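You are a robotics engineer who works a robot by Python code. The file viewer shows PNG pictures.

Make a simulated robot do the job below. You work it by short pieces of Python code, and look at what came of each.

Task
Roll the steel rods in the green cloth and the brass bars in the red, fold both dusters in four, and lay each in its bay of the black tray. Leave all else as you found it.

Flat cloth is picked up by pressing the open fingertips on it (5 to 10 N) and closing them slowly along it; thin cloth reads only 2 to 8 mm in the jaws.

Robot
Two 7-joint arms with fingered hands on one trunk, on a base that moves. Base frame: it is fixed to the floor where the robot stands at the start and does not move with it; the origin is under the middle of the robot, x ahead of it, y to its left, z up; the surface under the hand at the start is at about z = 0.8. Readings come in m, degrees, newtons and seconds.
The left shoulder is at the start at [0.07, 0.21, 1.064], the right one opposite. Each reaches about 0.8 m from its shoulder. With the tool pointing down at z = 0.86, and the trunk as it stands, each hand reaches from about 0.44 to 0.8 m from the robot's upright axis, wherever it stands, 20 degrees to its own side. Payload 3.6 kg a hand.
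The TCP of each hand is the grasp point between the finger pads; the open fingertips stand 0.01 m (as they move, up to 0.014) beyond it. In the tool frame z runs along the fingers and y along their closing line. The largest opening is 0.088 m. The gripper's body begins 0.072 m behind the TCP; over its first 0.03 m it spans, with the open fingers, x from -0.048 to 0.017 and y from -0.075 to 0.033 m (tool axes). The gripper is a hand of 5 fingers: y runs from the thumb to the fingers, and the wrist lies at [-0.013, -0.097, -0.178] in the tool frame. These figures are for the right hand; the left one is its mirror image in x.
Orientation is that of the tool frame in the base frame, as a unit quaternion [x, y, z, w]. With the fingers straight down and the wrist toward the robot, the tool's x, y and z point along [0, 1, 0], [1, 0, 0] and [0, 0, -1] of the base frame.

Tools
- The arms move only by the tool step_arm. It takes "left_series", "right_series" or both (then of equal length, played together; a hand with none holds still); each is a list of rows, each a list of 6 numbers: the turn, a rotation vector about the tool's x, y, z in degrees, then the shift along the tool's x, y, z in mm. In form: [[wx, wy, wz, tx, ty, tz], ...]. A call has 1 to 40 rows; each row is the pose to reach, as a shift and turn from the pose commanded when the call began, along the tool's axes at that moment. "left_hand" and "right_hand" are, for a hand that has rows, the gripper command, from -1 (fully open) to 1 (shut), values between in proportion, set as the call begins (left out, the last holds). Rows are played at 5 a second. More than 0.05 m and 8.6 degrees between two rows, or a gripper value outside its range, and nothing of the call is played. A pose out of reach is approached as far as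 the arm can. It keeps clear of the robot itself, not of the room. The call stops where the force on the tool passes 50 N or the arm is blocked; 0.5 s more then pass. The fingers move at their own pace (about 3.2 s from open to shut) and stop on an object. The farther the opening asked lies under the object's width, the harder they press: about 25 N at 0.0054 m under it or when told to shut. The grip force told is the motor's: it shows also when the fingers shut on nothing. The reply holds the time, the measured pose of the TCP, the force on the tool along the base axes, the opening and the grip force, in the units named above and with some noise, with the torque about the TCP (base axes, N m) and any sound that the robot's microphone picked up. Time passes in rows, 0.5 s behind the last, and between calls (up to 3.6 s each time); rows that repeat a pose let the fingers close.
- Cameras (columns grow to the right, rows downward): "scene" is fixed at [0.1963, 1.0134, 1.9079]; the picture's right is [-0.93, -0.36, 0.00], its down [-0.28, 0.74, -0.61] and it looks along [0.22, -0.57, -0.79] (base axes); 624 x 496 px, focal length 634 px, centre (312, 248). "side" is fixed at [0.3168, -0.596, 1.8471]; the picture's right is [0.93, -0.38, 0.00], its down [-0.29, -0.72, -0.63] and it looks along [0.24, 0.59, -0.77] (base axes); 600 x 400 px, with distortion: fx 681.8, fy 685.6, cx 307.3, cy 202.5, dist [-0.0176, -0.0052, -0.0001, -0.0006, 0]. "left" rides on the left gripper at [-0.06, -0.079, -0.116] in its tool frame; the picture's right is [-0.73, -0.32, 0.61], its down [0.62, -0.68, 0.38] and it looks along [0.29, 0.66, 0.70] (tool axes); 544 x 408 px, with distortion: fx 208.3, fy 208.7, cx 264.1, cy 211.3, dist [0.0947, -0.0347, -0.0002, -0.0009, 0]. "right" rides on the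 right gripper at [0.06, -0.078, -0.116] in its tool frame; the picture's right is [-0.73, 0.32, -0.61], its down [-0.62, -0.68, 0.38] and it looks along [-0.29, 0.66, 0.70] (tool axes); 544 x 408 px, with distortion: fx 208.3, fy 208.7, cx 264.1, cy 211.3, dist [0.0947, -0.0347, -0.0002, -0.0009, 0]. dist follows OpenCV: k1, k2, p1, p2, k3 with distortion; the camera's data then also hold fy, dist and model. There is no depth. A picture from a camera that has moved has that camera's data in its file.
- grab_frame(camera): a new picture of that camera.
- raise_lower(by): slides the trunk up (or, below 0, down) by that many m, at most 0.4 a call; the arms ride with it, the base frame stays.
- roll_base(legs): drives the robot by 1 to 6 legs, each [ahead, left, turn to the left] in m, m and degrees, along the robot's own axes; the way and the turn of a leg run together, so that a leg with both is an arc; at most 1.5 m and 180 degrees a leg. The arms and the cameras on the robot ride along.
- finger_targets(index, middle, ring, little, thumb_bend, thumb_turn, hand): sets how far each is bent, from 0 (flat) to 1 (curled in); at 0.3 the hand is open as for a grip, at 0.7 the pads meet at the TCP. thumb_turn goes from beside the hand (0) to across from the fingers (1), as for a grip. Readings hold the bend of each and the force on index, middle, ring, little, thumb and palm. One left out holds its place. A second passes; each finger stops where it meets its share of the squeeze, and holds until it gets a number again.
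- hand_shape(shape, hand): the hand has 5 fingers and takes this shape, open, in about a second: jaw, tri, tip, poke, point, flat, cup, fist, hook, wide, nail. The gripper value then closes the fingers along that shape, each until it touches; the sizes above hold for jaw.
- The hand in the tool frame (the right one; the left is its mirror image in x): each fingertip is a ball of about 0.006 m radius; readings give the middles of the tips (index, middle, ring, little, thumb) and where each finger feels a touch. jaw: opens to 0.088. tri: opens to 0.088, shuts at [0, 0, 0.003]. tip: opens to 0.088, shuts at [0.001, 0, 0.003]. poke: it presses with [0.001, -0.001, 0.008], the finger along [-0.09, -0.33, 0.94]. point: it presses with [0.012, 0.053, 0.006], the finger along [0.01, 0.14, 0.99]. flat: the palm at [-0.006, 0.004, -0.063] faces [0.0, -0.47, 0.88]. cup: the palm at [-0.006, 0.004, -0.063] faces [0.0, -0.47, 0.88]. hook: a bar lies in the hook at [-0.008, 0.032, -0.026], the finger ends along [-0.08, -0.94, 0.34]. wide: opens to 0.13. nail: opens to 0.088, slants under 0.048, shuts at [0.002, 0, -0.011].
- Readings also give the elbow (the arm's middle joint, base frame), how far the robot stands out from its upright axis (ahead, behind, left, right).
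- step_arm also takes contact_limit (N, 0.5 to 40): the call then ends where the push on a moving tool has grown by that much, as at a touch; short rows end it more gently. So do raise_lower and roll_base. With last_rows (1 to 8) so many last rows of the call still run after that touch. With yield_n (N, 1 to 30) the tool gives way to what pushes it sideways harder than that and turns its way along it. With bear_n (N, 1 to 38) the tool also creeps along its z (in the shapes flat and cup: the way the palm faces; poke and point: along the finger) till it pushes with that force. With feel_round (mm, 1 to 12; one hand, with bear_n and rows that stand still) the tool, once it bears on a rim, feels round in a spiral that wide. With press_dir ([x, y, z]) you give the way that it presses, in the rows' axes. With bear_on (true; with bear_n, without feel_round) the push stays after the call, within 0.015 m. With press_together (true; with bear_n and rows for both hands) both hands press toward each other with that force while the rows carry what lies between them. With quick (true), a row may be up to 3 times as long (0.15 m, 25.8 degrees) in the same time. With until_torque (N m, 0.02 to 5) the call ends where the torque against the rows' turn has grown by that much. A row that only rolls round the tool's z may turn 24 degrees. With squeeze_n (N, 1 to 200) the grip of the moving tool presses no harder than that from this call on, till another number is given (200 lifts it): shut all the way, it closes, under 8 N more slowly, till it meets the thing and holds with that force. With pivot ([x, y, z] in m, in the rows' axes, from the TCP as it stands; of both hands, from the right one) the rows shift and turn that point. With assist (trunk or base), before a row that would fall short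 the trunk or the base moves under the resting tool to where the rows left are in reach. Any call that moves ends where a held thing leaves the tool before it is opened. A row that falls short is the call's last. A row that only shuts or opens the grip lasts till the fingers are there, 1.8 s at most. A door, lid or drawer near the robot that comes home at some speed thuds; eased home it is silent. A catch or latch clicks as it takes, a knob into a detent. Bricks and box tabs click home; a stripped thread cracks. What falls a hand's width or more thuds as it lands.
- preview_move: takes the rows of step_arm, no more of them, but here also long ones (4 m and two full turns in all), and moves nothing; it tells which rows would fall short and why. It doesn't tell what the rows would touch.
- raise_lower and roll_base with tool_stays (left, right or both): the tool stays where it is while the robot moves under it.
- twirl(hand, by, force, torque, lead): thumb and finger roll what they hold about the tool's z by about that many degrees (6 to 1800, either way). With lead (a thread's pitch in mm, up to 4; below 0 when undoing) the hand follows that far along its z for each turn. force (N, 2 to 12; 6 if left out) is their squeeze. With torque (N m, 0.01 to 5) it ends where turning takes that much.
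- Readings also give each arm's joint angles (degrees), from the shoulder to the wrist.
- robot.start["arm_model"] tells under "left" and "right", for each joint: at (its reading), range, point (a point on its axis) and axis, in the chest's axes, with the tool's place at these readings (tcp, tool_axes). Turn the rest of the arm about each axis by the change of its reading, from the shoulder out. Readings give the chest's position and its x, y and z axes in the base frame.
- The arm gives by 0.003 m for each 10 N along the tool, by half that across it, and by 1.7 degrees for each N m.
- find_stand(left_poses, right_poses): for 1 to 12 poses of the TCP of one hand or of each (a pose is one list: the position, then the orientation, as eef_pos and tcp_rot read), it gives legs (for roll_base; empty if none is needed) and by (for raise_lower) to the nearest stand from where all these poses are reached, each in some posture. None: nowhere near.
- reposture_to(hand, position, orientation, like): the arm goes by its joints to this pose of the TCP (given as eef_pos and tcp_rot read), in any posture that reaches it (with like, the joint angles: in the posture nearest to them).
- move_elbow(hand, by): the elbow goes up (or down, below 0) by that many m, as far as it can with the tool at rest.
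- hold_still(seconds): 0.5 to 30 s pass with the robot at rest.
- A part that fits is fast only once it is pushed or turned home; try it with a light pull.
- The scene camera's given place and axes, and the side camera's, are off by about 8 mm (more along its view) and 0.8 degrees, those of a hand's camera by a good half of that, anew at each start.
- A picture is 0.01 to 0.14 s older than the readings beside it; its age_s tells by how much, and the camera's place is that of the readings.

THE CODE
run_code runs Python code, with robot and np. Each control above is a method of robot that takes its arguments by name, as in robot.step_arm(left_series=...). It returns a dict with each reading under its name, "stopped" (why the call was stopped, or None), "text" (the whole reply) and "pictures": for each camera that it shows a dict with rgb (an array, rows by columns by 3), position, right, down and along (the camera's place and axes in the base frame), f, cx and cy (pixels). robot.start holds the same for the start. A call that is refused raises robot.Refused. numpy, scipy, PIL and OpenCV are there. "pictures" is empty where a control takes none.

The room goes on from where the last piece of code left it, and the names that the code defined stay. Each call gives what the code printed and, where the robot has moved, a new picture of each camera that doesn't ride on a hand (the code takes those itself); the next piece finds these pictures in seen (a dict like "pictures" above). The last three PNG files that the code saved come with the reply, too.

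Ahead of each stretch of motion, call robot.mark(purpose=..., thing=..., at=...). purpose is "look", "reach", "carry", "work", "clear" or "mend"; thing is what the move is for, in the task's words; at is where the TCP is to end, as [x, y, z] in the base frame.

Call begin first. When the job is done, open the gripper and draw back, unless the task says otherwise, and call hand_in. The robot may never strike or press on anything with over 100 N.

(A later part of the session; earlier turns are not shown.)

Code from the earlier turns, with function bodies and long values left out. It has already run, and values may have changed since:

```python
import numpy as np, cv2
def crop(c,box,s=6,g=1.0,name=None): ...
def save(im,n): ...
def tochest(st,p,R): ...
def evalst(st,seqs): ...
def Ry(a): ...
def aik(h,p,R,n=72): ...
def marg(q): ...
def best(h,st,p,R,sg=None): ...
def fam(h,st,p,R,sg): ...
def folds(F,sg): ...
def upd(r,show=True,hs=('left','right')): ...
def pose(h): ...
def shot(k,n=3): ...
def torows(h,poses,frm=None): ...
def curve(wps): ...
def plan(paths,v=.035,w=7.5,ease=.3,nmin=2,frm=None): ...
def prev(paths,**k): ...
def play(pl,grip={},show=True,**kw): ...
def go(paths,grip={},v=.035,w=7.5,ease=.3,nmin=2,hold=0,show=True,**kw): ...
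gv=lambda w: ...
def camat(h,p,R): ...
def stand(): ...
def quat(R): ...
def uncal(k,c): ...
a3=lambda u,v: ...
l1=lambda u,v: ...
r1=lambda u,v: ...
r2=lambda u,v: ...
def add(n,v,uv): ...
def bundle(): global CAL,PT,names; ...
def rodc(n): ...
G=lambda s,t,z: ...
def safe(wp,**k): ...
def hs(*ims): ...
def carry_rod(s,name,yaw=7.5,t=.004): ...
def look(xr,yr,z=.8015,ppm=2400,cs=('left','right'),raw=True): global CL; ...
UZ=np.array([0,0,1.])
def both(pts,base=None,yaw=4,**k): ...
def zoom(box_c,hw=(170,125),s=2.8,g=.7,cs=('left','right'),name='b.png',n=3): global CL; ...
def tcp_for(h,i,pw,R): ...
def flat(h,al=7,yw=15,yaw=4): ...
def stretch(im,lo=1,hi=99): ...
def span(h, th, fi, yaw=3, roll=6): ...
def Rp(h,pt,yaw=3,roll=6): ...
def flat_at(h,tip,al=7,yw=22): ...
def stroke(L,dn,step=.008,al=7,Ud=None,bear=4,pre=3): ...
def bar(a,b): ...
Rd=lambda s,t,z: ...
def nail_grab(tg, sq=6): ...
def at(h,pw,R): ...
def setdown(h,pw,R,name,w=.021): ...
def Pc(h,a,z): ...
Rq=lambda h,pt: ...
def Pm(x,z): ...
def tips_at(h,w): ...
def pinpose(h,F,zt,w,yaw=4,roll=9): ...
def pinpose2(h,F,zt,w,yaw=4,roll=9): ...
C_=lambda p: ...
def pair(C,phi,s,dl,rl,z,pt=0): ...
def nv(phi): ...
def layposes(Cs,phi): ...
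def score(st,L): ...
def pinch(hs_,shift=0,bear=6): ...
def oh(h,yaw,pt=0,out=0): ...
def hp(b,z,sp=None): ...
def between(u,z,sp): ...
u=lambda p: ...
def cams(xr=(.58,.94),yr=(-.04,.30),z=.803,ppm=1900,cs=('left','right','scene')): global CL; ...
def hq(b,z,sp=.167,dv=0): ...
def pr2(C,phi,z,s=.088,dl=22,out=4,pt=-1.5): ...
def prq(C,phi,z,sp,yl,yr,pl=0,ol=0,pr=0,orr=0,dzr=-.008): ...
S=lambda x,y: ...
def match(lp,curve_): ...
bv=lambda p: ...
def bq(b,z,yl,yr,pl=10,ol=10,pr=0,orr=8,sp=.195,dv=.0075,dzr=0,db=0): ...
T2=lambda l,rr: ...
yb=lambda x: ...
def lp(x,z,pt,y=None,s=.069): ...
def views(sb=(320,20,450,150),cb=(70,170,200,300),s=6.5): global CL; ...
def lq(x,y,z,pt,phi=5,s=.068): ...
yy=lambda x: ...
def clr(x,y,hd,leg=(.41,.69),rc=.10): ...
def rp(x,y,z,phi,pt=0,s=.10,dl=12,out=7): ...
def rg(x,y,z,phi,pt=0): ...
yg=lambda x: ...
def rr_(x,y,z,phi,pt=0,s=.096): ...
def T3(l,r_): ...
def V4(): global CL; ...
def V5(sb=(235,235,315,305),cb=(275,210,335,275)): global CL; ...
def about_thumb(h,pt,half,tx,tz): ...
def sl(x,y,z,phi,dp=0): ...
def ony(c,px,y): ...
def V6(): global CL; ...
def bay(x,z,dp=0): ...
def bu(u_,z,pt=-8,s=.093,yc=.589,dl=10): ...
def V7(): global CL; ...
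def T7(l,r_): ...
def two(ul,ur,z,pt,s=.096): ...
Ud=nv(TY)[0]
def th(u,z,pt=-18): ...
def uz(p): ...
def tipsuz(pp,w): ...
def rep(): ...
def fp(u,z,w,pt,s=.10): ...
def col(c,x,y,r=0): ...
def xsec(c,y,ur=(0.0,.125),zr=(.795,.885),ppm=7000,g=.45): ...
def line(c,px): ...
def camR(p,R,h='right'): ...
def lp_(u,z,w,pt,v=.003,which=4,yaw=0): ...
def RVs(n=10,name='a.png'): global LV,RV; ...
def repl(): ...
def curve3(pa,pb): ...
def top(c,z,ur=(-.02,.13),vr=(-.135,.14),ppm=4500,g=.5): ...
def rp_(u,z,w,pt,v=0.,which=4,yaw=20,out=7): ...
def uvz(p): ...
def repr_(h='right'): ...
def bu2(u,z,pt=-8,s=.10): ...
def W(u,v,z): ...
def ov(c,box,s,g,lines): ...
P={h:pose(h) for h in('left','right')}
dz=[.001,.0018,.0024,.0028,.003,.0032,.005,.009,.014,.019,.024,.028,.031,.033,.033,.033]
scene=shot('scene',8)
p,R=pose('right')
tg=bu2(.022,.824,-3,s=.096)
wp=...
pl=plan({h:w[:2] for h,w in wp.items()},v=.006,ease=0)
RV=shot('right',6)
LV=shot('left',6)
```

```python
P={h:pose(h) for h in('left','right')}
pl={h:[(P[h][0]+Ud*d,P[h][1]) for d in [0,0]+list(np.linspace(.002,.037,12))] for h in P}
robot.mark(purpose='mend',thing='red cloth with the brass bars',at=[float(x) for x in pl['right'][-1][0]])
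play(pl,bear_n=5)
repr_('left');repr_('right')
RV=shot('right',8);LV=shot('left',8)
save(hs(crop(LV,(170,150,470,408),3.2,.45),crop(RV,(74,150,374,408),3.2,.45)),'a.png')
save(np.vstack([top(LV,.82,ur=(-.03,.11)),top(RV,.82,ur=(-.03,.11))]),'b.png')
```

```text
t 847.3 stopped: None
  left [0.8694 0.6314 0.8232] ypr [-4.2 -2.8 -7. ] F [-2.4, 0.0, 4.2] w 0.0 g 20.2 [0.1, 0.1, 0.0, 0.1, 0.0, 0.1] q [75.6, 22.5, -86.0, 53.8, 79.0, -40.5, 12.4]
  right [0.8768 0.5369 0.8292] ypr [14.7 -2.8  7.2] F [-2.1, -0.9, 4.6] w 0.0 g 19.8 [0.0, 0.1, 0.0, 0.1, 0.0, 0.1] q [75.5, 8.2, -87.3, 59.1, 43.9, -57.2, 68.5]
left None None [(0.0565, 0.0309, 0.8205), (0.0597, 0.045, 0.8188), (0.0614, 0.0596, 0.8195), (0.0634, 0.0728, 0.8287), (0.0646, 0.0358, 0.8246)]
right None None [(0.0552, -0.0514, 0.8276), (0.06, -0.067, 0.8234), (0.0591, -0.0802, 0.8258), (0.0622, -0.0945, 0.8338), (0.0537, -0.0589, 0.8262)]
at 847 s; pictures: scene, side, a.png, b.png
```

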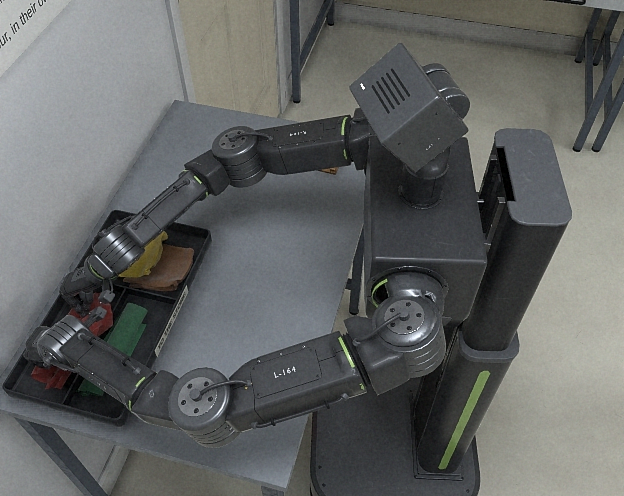

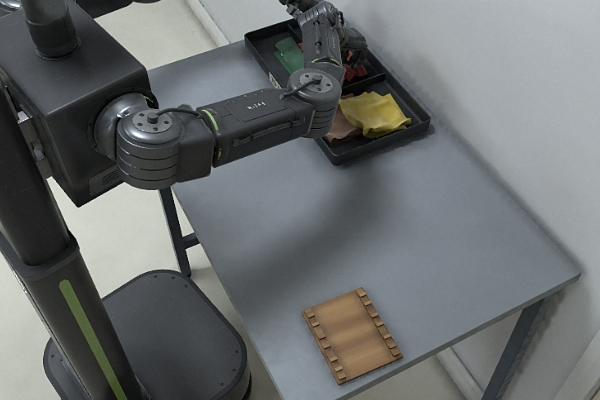

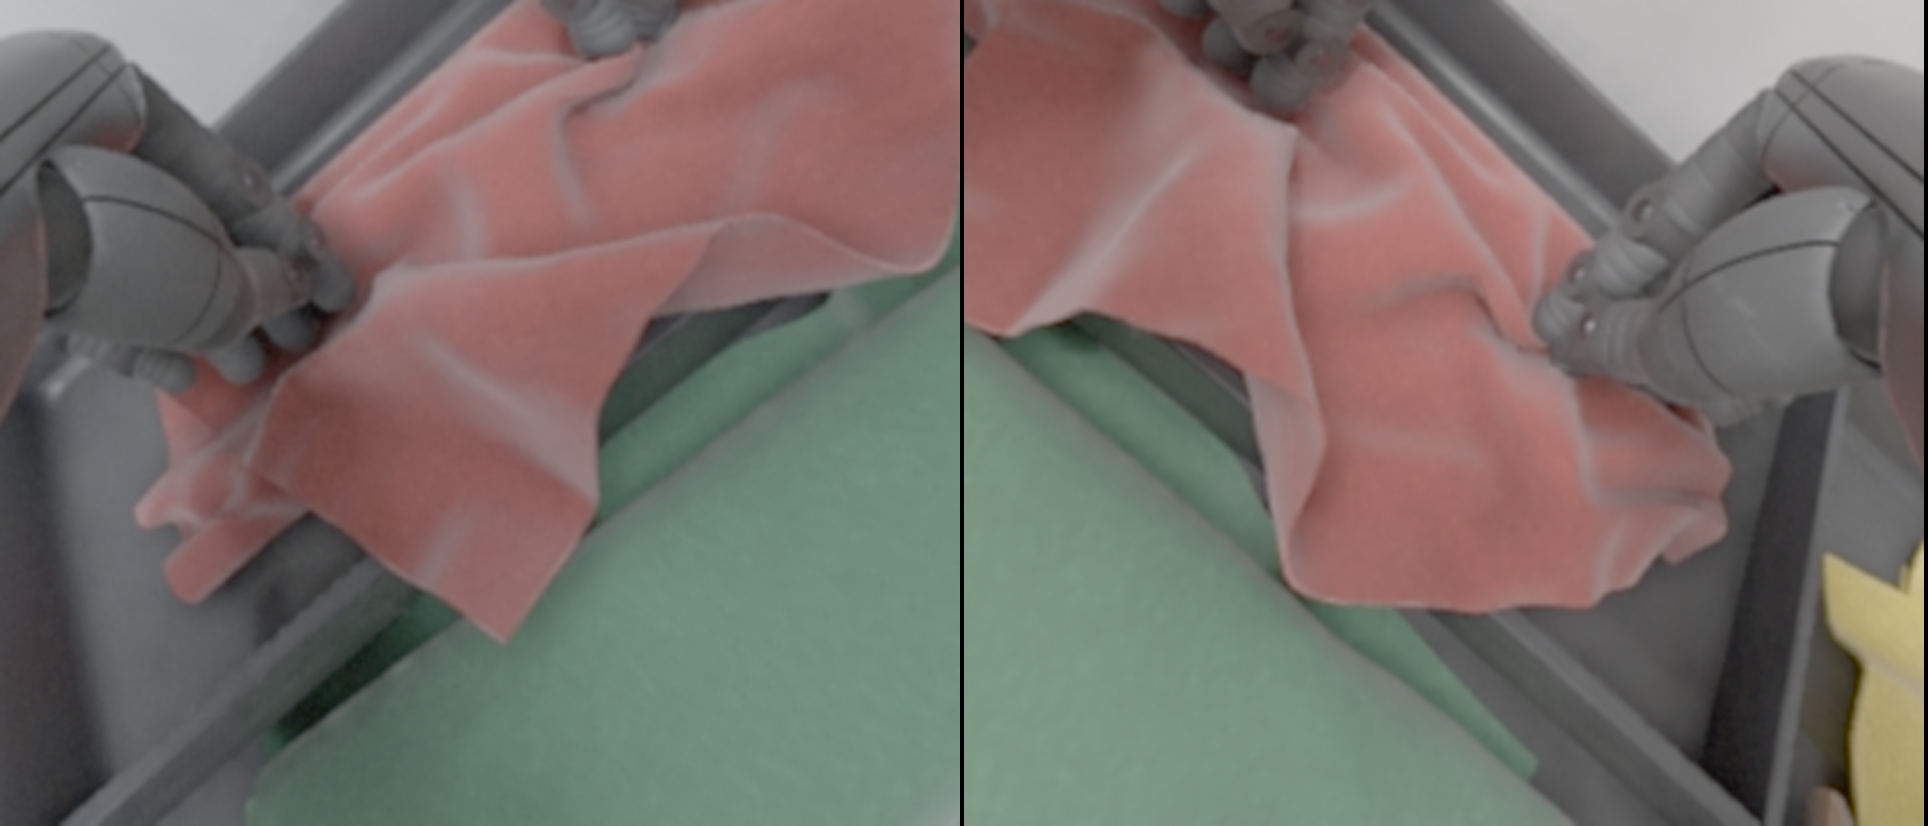

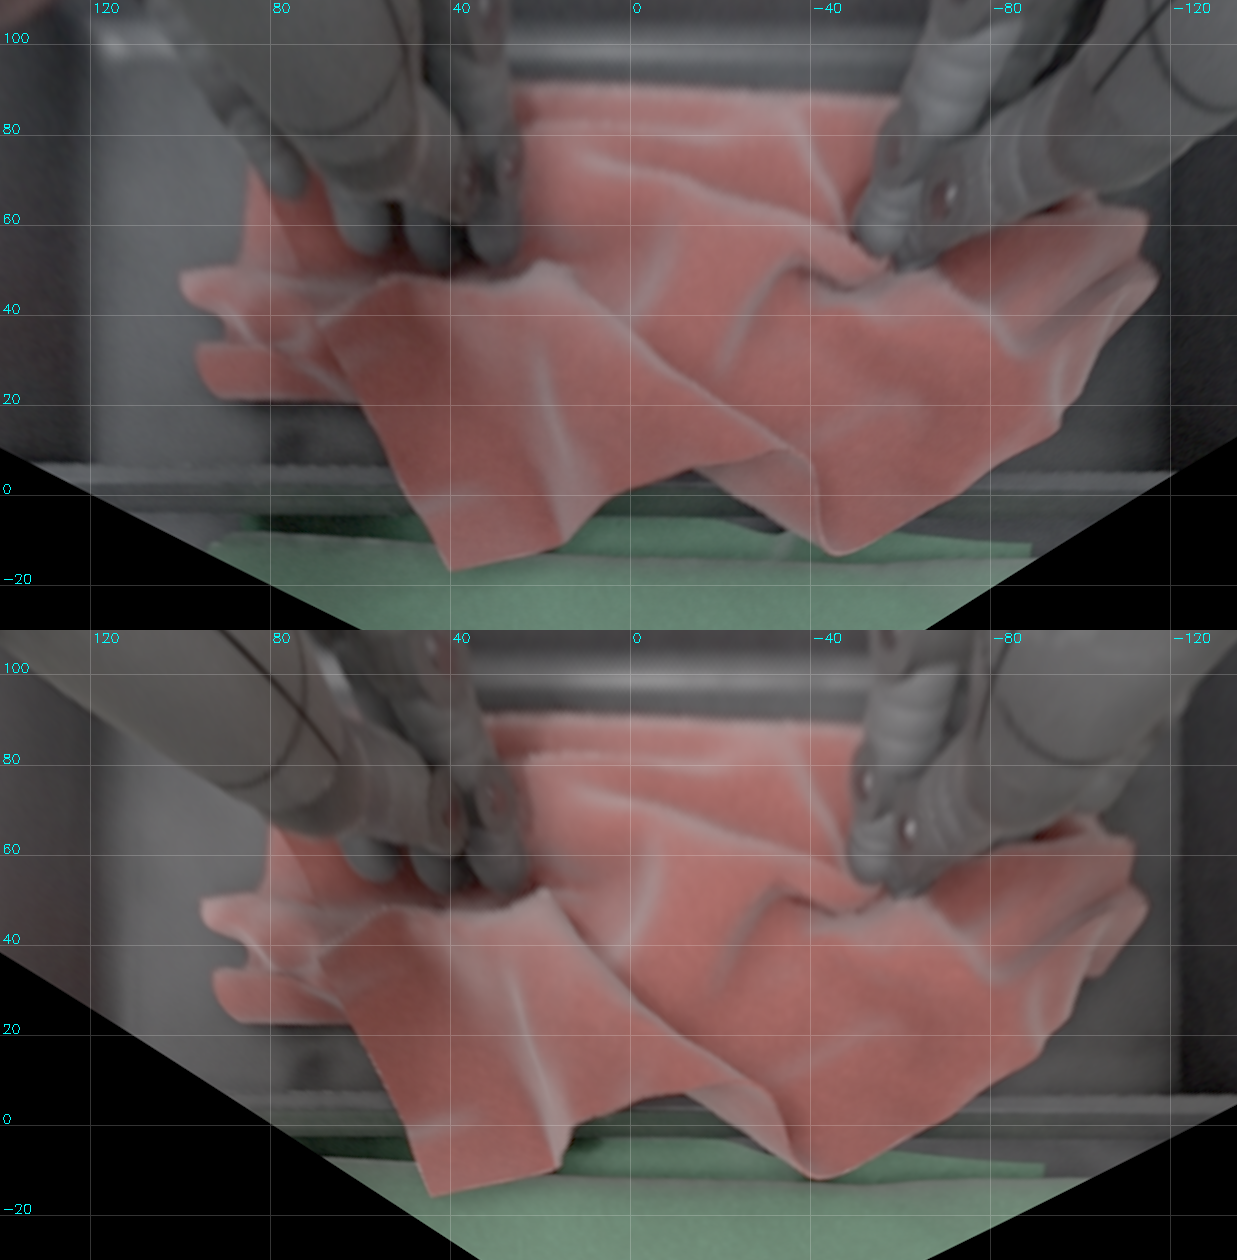

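```python
P={h:pose(h) for h in('left','right')}
robot.mark(purpose='clear',thing='red cloth',at=[float(x) for x in rp_(.075,.870,0,-23,v=-.16,yaw=53,out=0,which=None)[0]])
play({h:[(P[h][0]+UZ*d*(1.4 if h=='left' else 1),P[h][1]) for d in (.003,.007,.011)] for h in P},show=False)
P={h:pose(h) for h in('left','right')}
pl={'right':[(P['right'][0]+UZ*.002*k,P['right'][1]) for k in range(1,6)],'left':[(P['left'][0]+UZ*.005*k,P['left'][1]) for k in range(1,6)]}
play(pl,{'left':gv(.03),'right':gv(.022)},show=False)
wp={'right':[bu2(.06,.868,-8,s=.12)['right'],rp_(.066,.874,0,-16,v=-.115,yaw=35,out=3,which=None),rp_(.075,.870,0,-23,v=-.16,yaw=53,out=0,which=None)],
    'left':[lp_(.045,.878,0,-8,v=.03,which=None,yaw=-4),lp_(.025,.882,0,-10,v=.015,which=None,yaw=-2)]}
if safe(wp,v=.018):
    go(wp,v=.018)
    RV=shot('right',8);LV=shot('left',8)
    save(hs(crop(RV,(20,40,275,275),3.8,.45),crop(LV,(170,150,470,408),3.2,.45)),'a.png')
    save(np.vstack([top(LV,.828,ur=(-.03,.11)),top(RV,.828,ur=(-.03,.11))]),'b.png')
    print(uvz(LV['position']),uvz(RV['position']))
```

```text
t 853.7 stopped: None
  right [0.9049 0.4367 0.8696] ypr [ 53.3 -23.2  -0.2] F [-0.6, -0.7, 0.2] w 0.0232 g 0.0 [0.0, 0.0, 0.0, 0.0, 0.1, 0.0] q [81.9, 36.8, -99.1, 80.3, 57.3, -17.3, 31.7]
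  left [0.838  0.6065 0.8814] ypr [-1.3 -9.8 -6.9] F [0.5, -0.3, 0.0] w 0.0283 g 0.1 [0.1, 0.0, 0.0, 0.1, 0.0, 0.1] q [79.6, 33.9, -87.7, 81.3, 58.8, -42.1, 41.3]
(-0.0887, -0.019, 0.9927) (-0.0528, -0.2072, 0.9454)
at 854 s; pictures: scene, side, a.png, b.png
```

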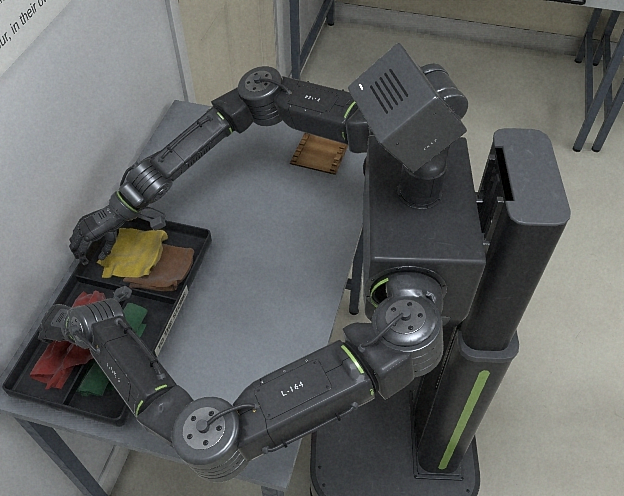

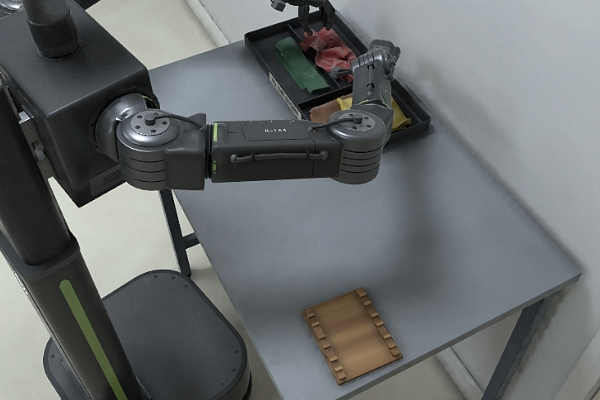

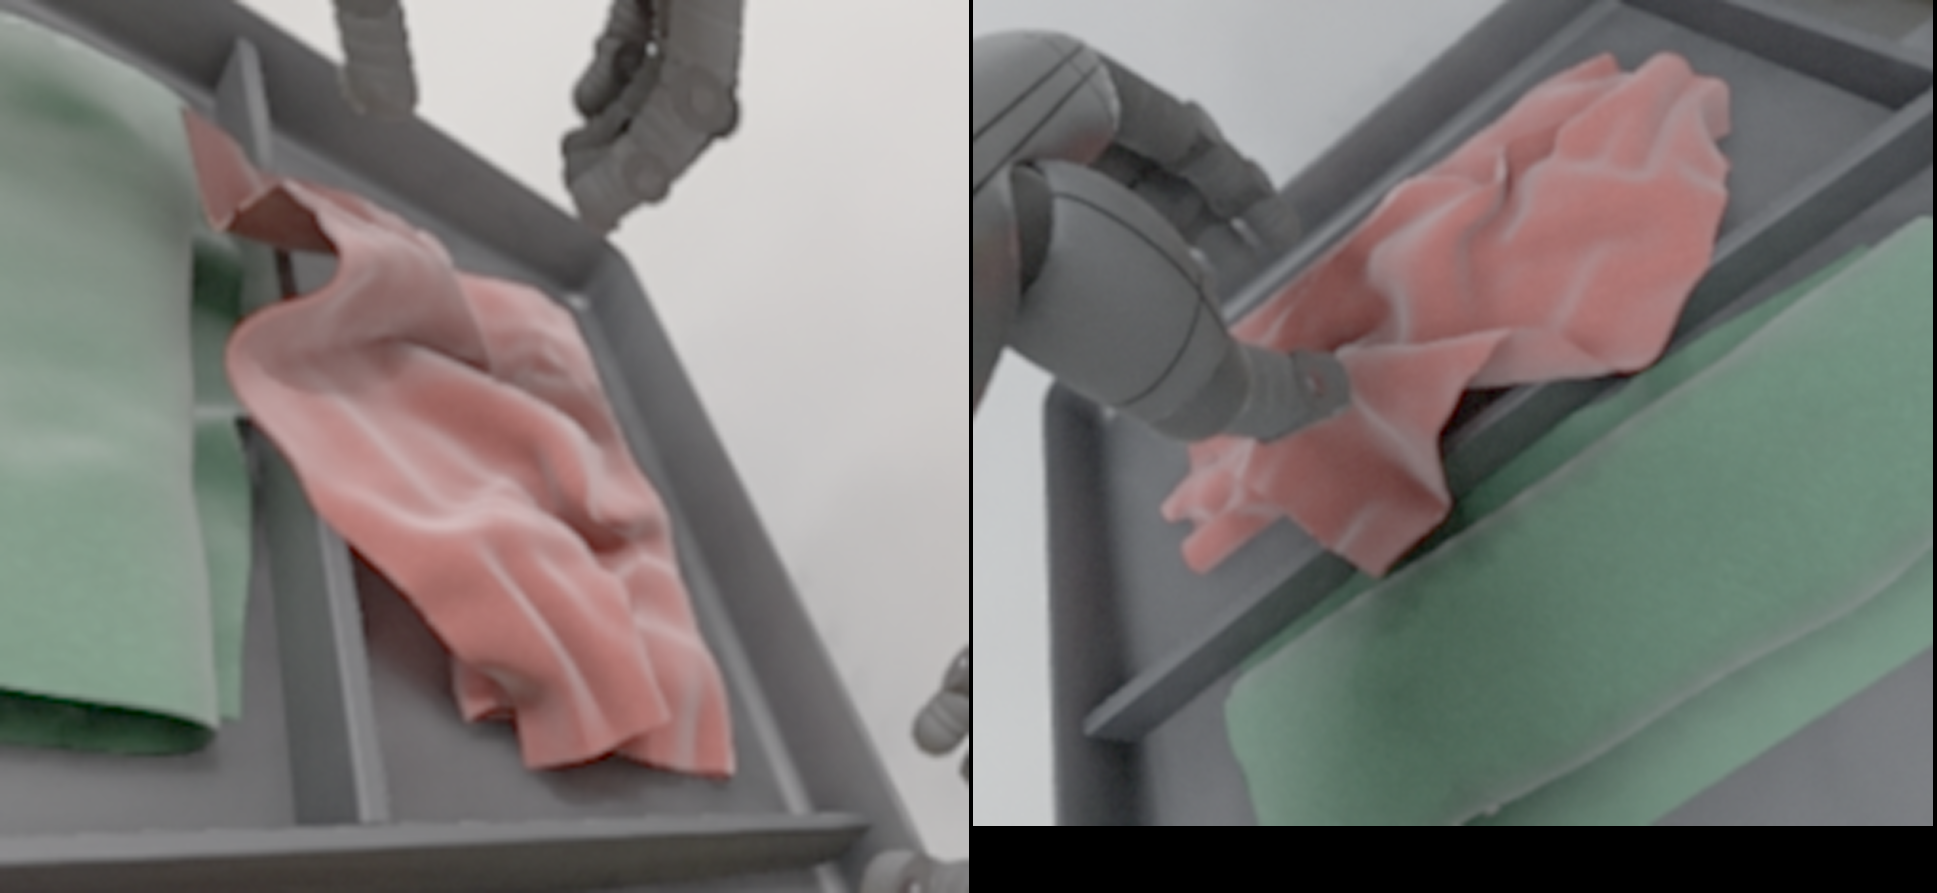

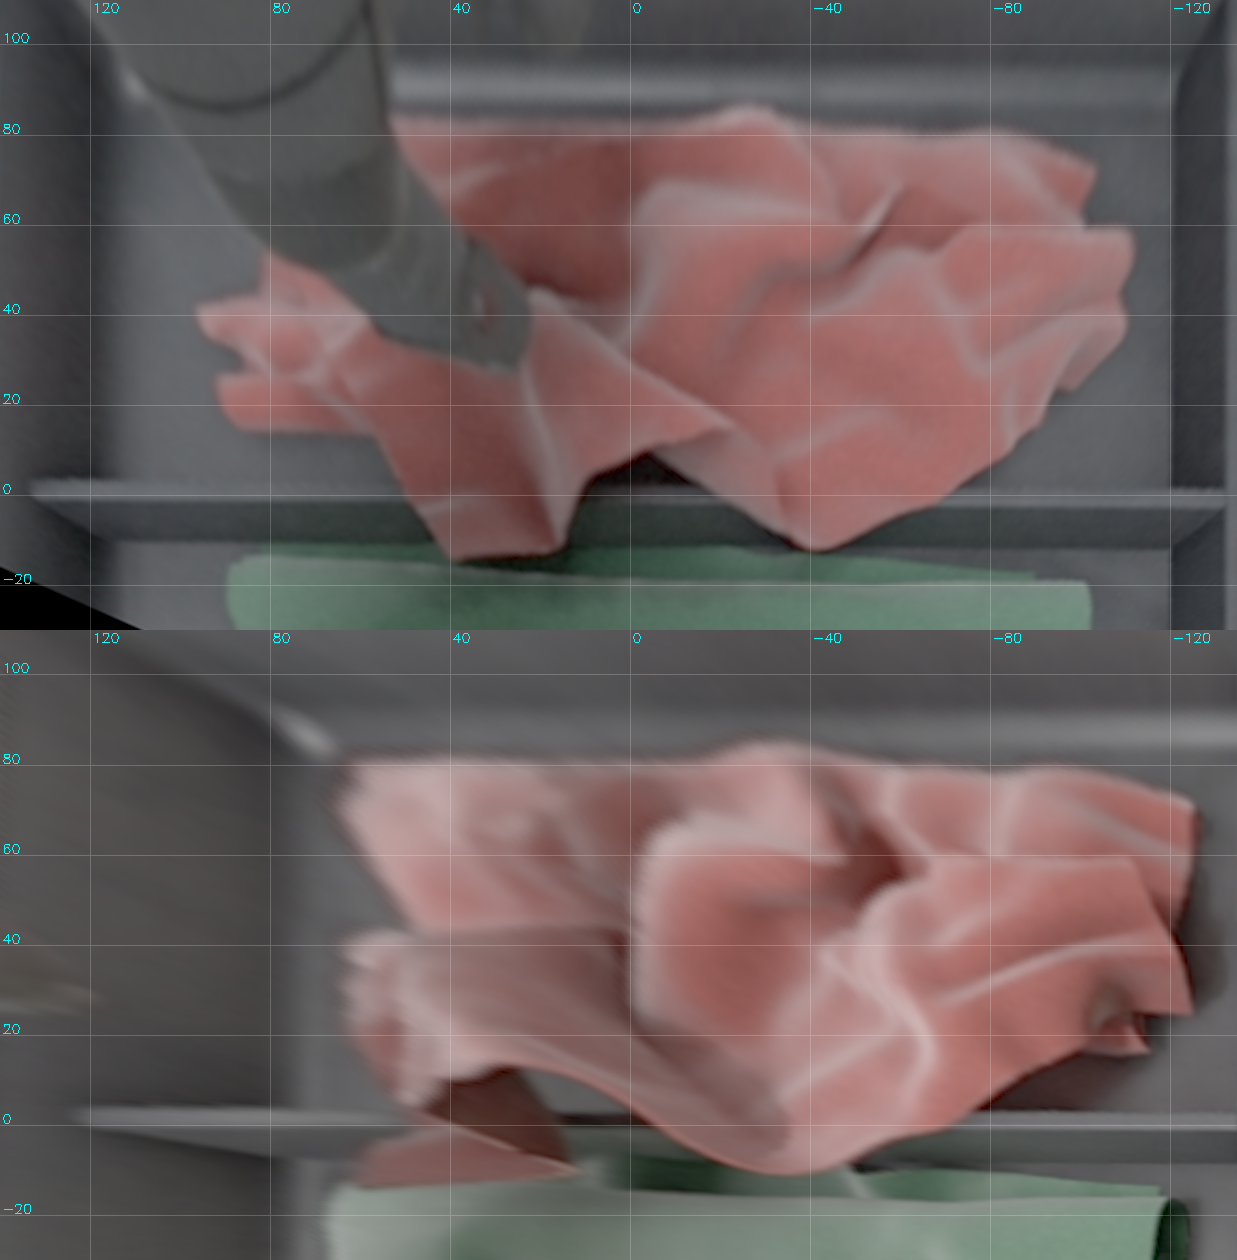

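```python
wp={'left':[lp_(.010,.868,0,-6,v=-.003,which=None),lp_(.007,.8455,0,-4,v=-.009,which=None)]}
if safe(wp,v=.008):
    robot.mark(purpose='reach',thing='red cloth, outer hem',at=[float(x) for x in wp['left'][-1][0]])
    go(wp,grip={'left':gv(.038)},v=.008)
    repr_('left')
    RV=shot('right',8);LV=shot('left',8)
    save(hs(crop(RV,(20,20,220,220),4.5,.45),crop(LV,(190,160,440,380),4,.45)),'a.png')
```

```text
t 855.9 stopped: None
  left [0.8233 0.5807 0.8452] ypr [ 0.9 -4.3 -6.8] F [0.2, 0.1, 0.2] w 0.0356 g 0.1 [0.0, 0.0, 0.1, 0.0, 0.0, 0.0] q [77.1, 30.7, -88.7, 81.6, 55.9, -47.0, 47.2]
left None None [(0.0319, -0.0159, 0.8445), (0.0329, -0.0011, 0.8423), (0.034, 0.0117, 0.844), (0.0364, 0.0256, 0.8526), (-0.0188, -0.0071, 0.84)]
at 856 s; pictures: scene, side, a.png
```

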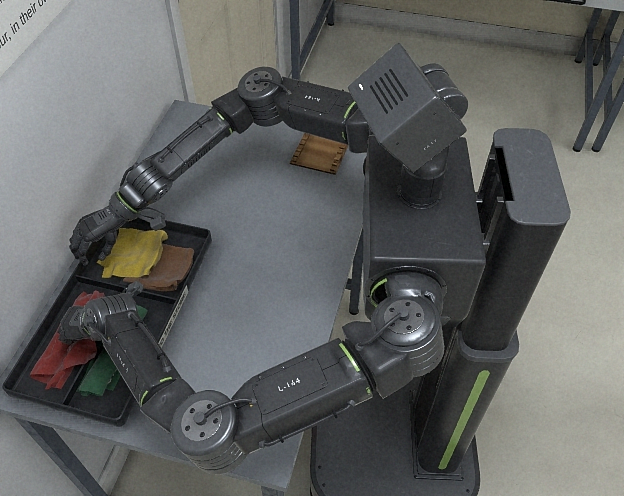

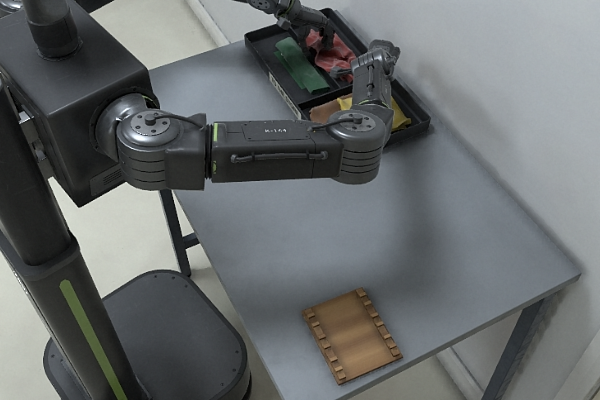

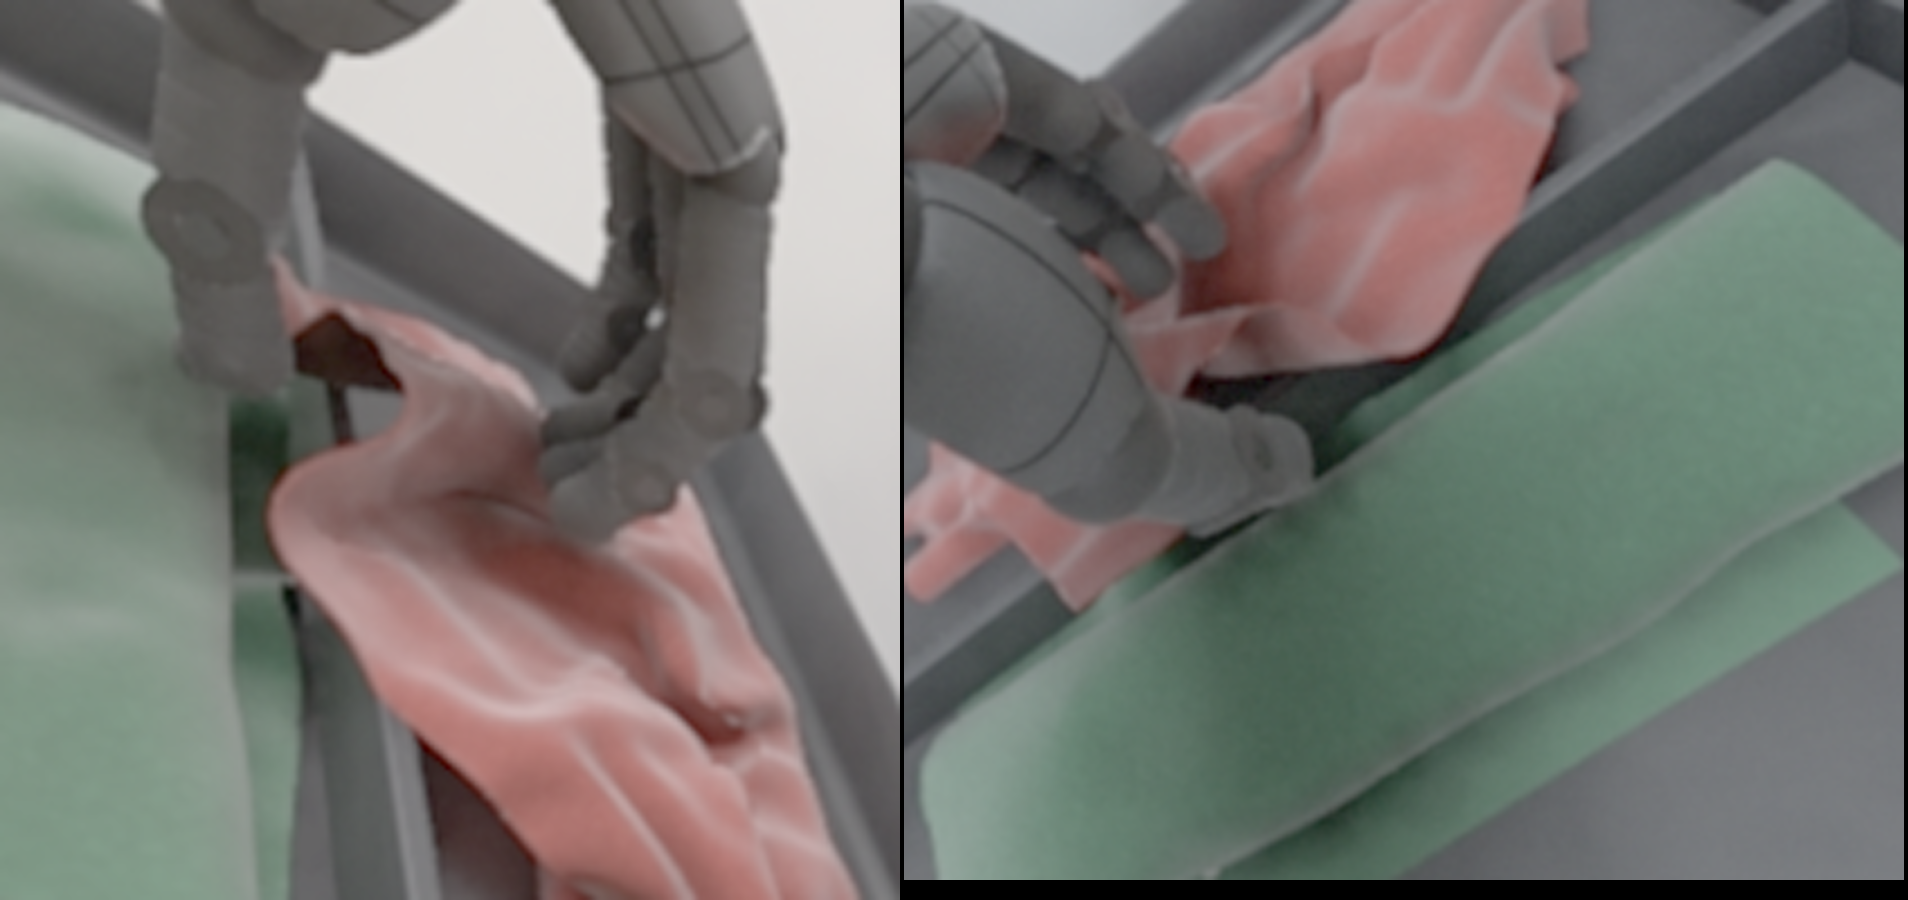

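```python
p,R=pose('left')
pl={'left':[(p+Ud*.001*min(k,6)-UZ*.0002*min(k,6),R) for k in range(1,11)]}
play(pl,{'left':1},squeeze_n=18)
repr_('left')
RV=shot('right',6);LV=shot('left',6)
save(hs(crop(RV,(20,20,220,220),4.5,.45),crop(LV,(190,160,440,380),4,.45)),'a.png')
```

```text
t 858.0 stopped: None
  left [0.8286 0.581  0.8447] ypr [ 0.9 -4.3 -6.8] F [0.2, 0.4, 0.5] w 0.0 g 17.7 [0.1, 0.0, 0.0, 0.0, 0.1, 0.0] q [77.1, 29.8, -88.5, 79.9, 56.5, -46.6, 46.1]
left [-0.02, 0.61, 0.3] None [(0.0152, -0.0171, 0.8417), (0.0161, -0.002, 0.84), (0.0131, 0.0139, 0.8411), (0.0155, 0.0282, 0.8503), (0.0087, -0.0098, 0.8408)]
at 858 s; pictures: scene, side, a.png
```

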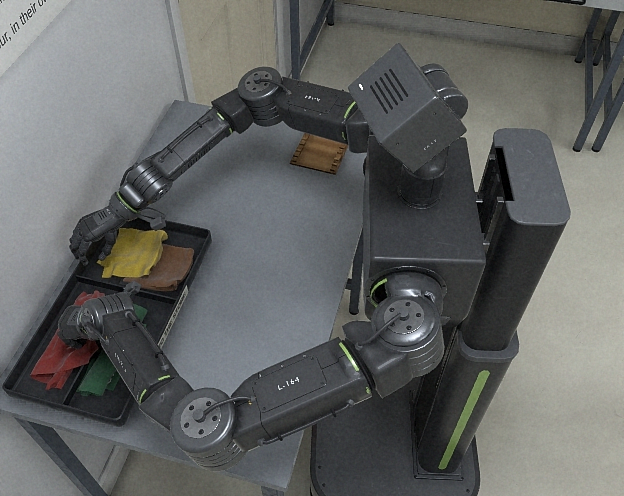

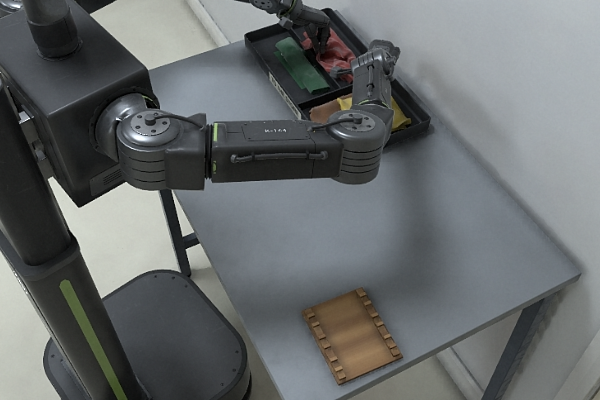

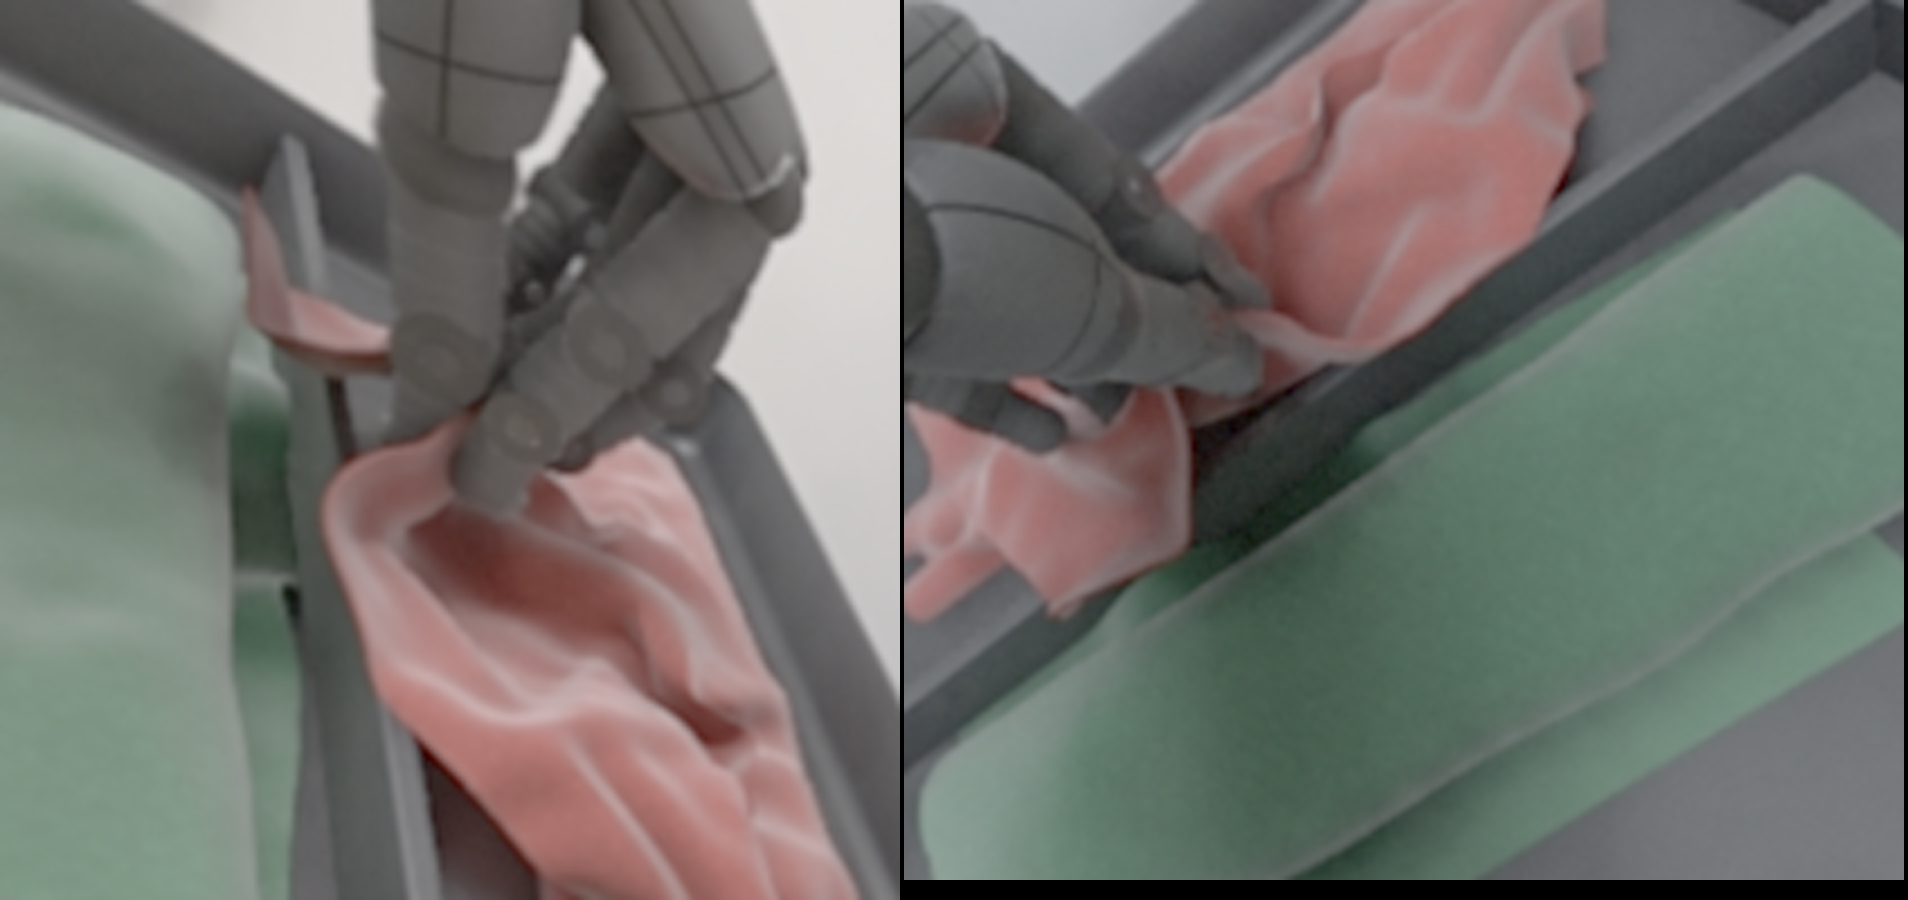

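```python
wp={'left':[lp_(.014,.872,0,-7,v=-.006,which=None),lp_(.036,.908,0,-11,v=-.002,which=None),lp_(.075,.926,0,-15,v=.002,which=None),lp_(.112,.924,0,-17,v=.002,which=None,yaw=-2)]}
if safe(wp,v=.014):
    robot.mark(purpose='mend',thing='red cloth with the brass bars',at=[float(x) for x in wp['left'][-1][0]])
    go(wp,v=.014,contact_limit=6)
    repl()
    RV=shot('right',8);LV=shot('left',8)
    save(hs(crop(RV,(85,25,275,275),3.8,.45),crop(LV,(170,190,450,408),3.8,.45)),'a.png')
    save(np.vstack([top(LV,.818),top(RV,.818)]),'b.png')
```

```text
t 865.0 stopped: None
  left [0.9276 0.6011 0.9235] ypr [  0.  -16.9  -7.8] F [-0.3, -0.1, 0.3] w 0.0 g 17.6 [0.0, 0.1, 0.0, 0.0, 0.1, 0.0] q [81.3, 19.2, -82.7, 55.6, 66.0, -35.7, 27.3]
None None [(0.1179, 0.5948, 0.9217), (0.1156, 0.6105, 0.9199), (0.1149, 0.6241, 0.9193), (0.1112, 0.6016, 0.9205)]
at 865 s; pictures: scene, side, a.png, b.png
```

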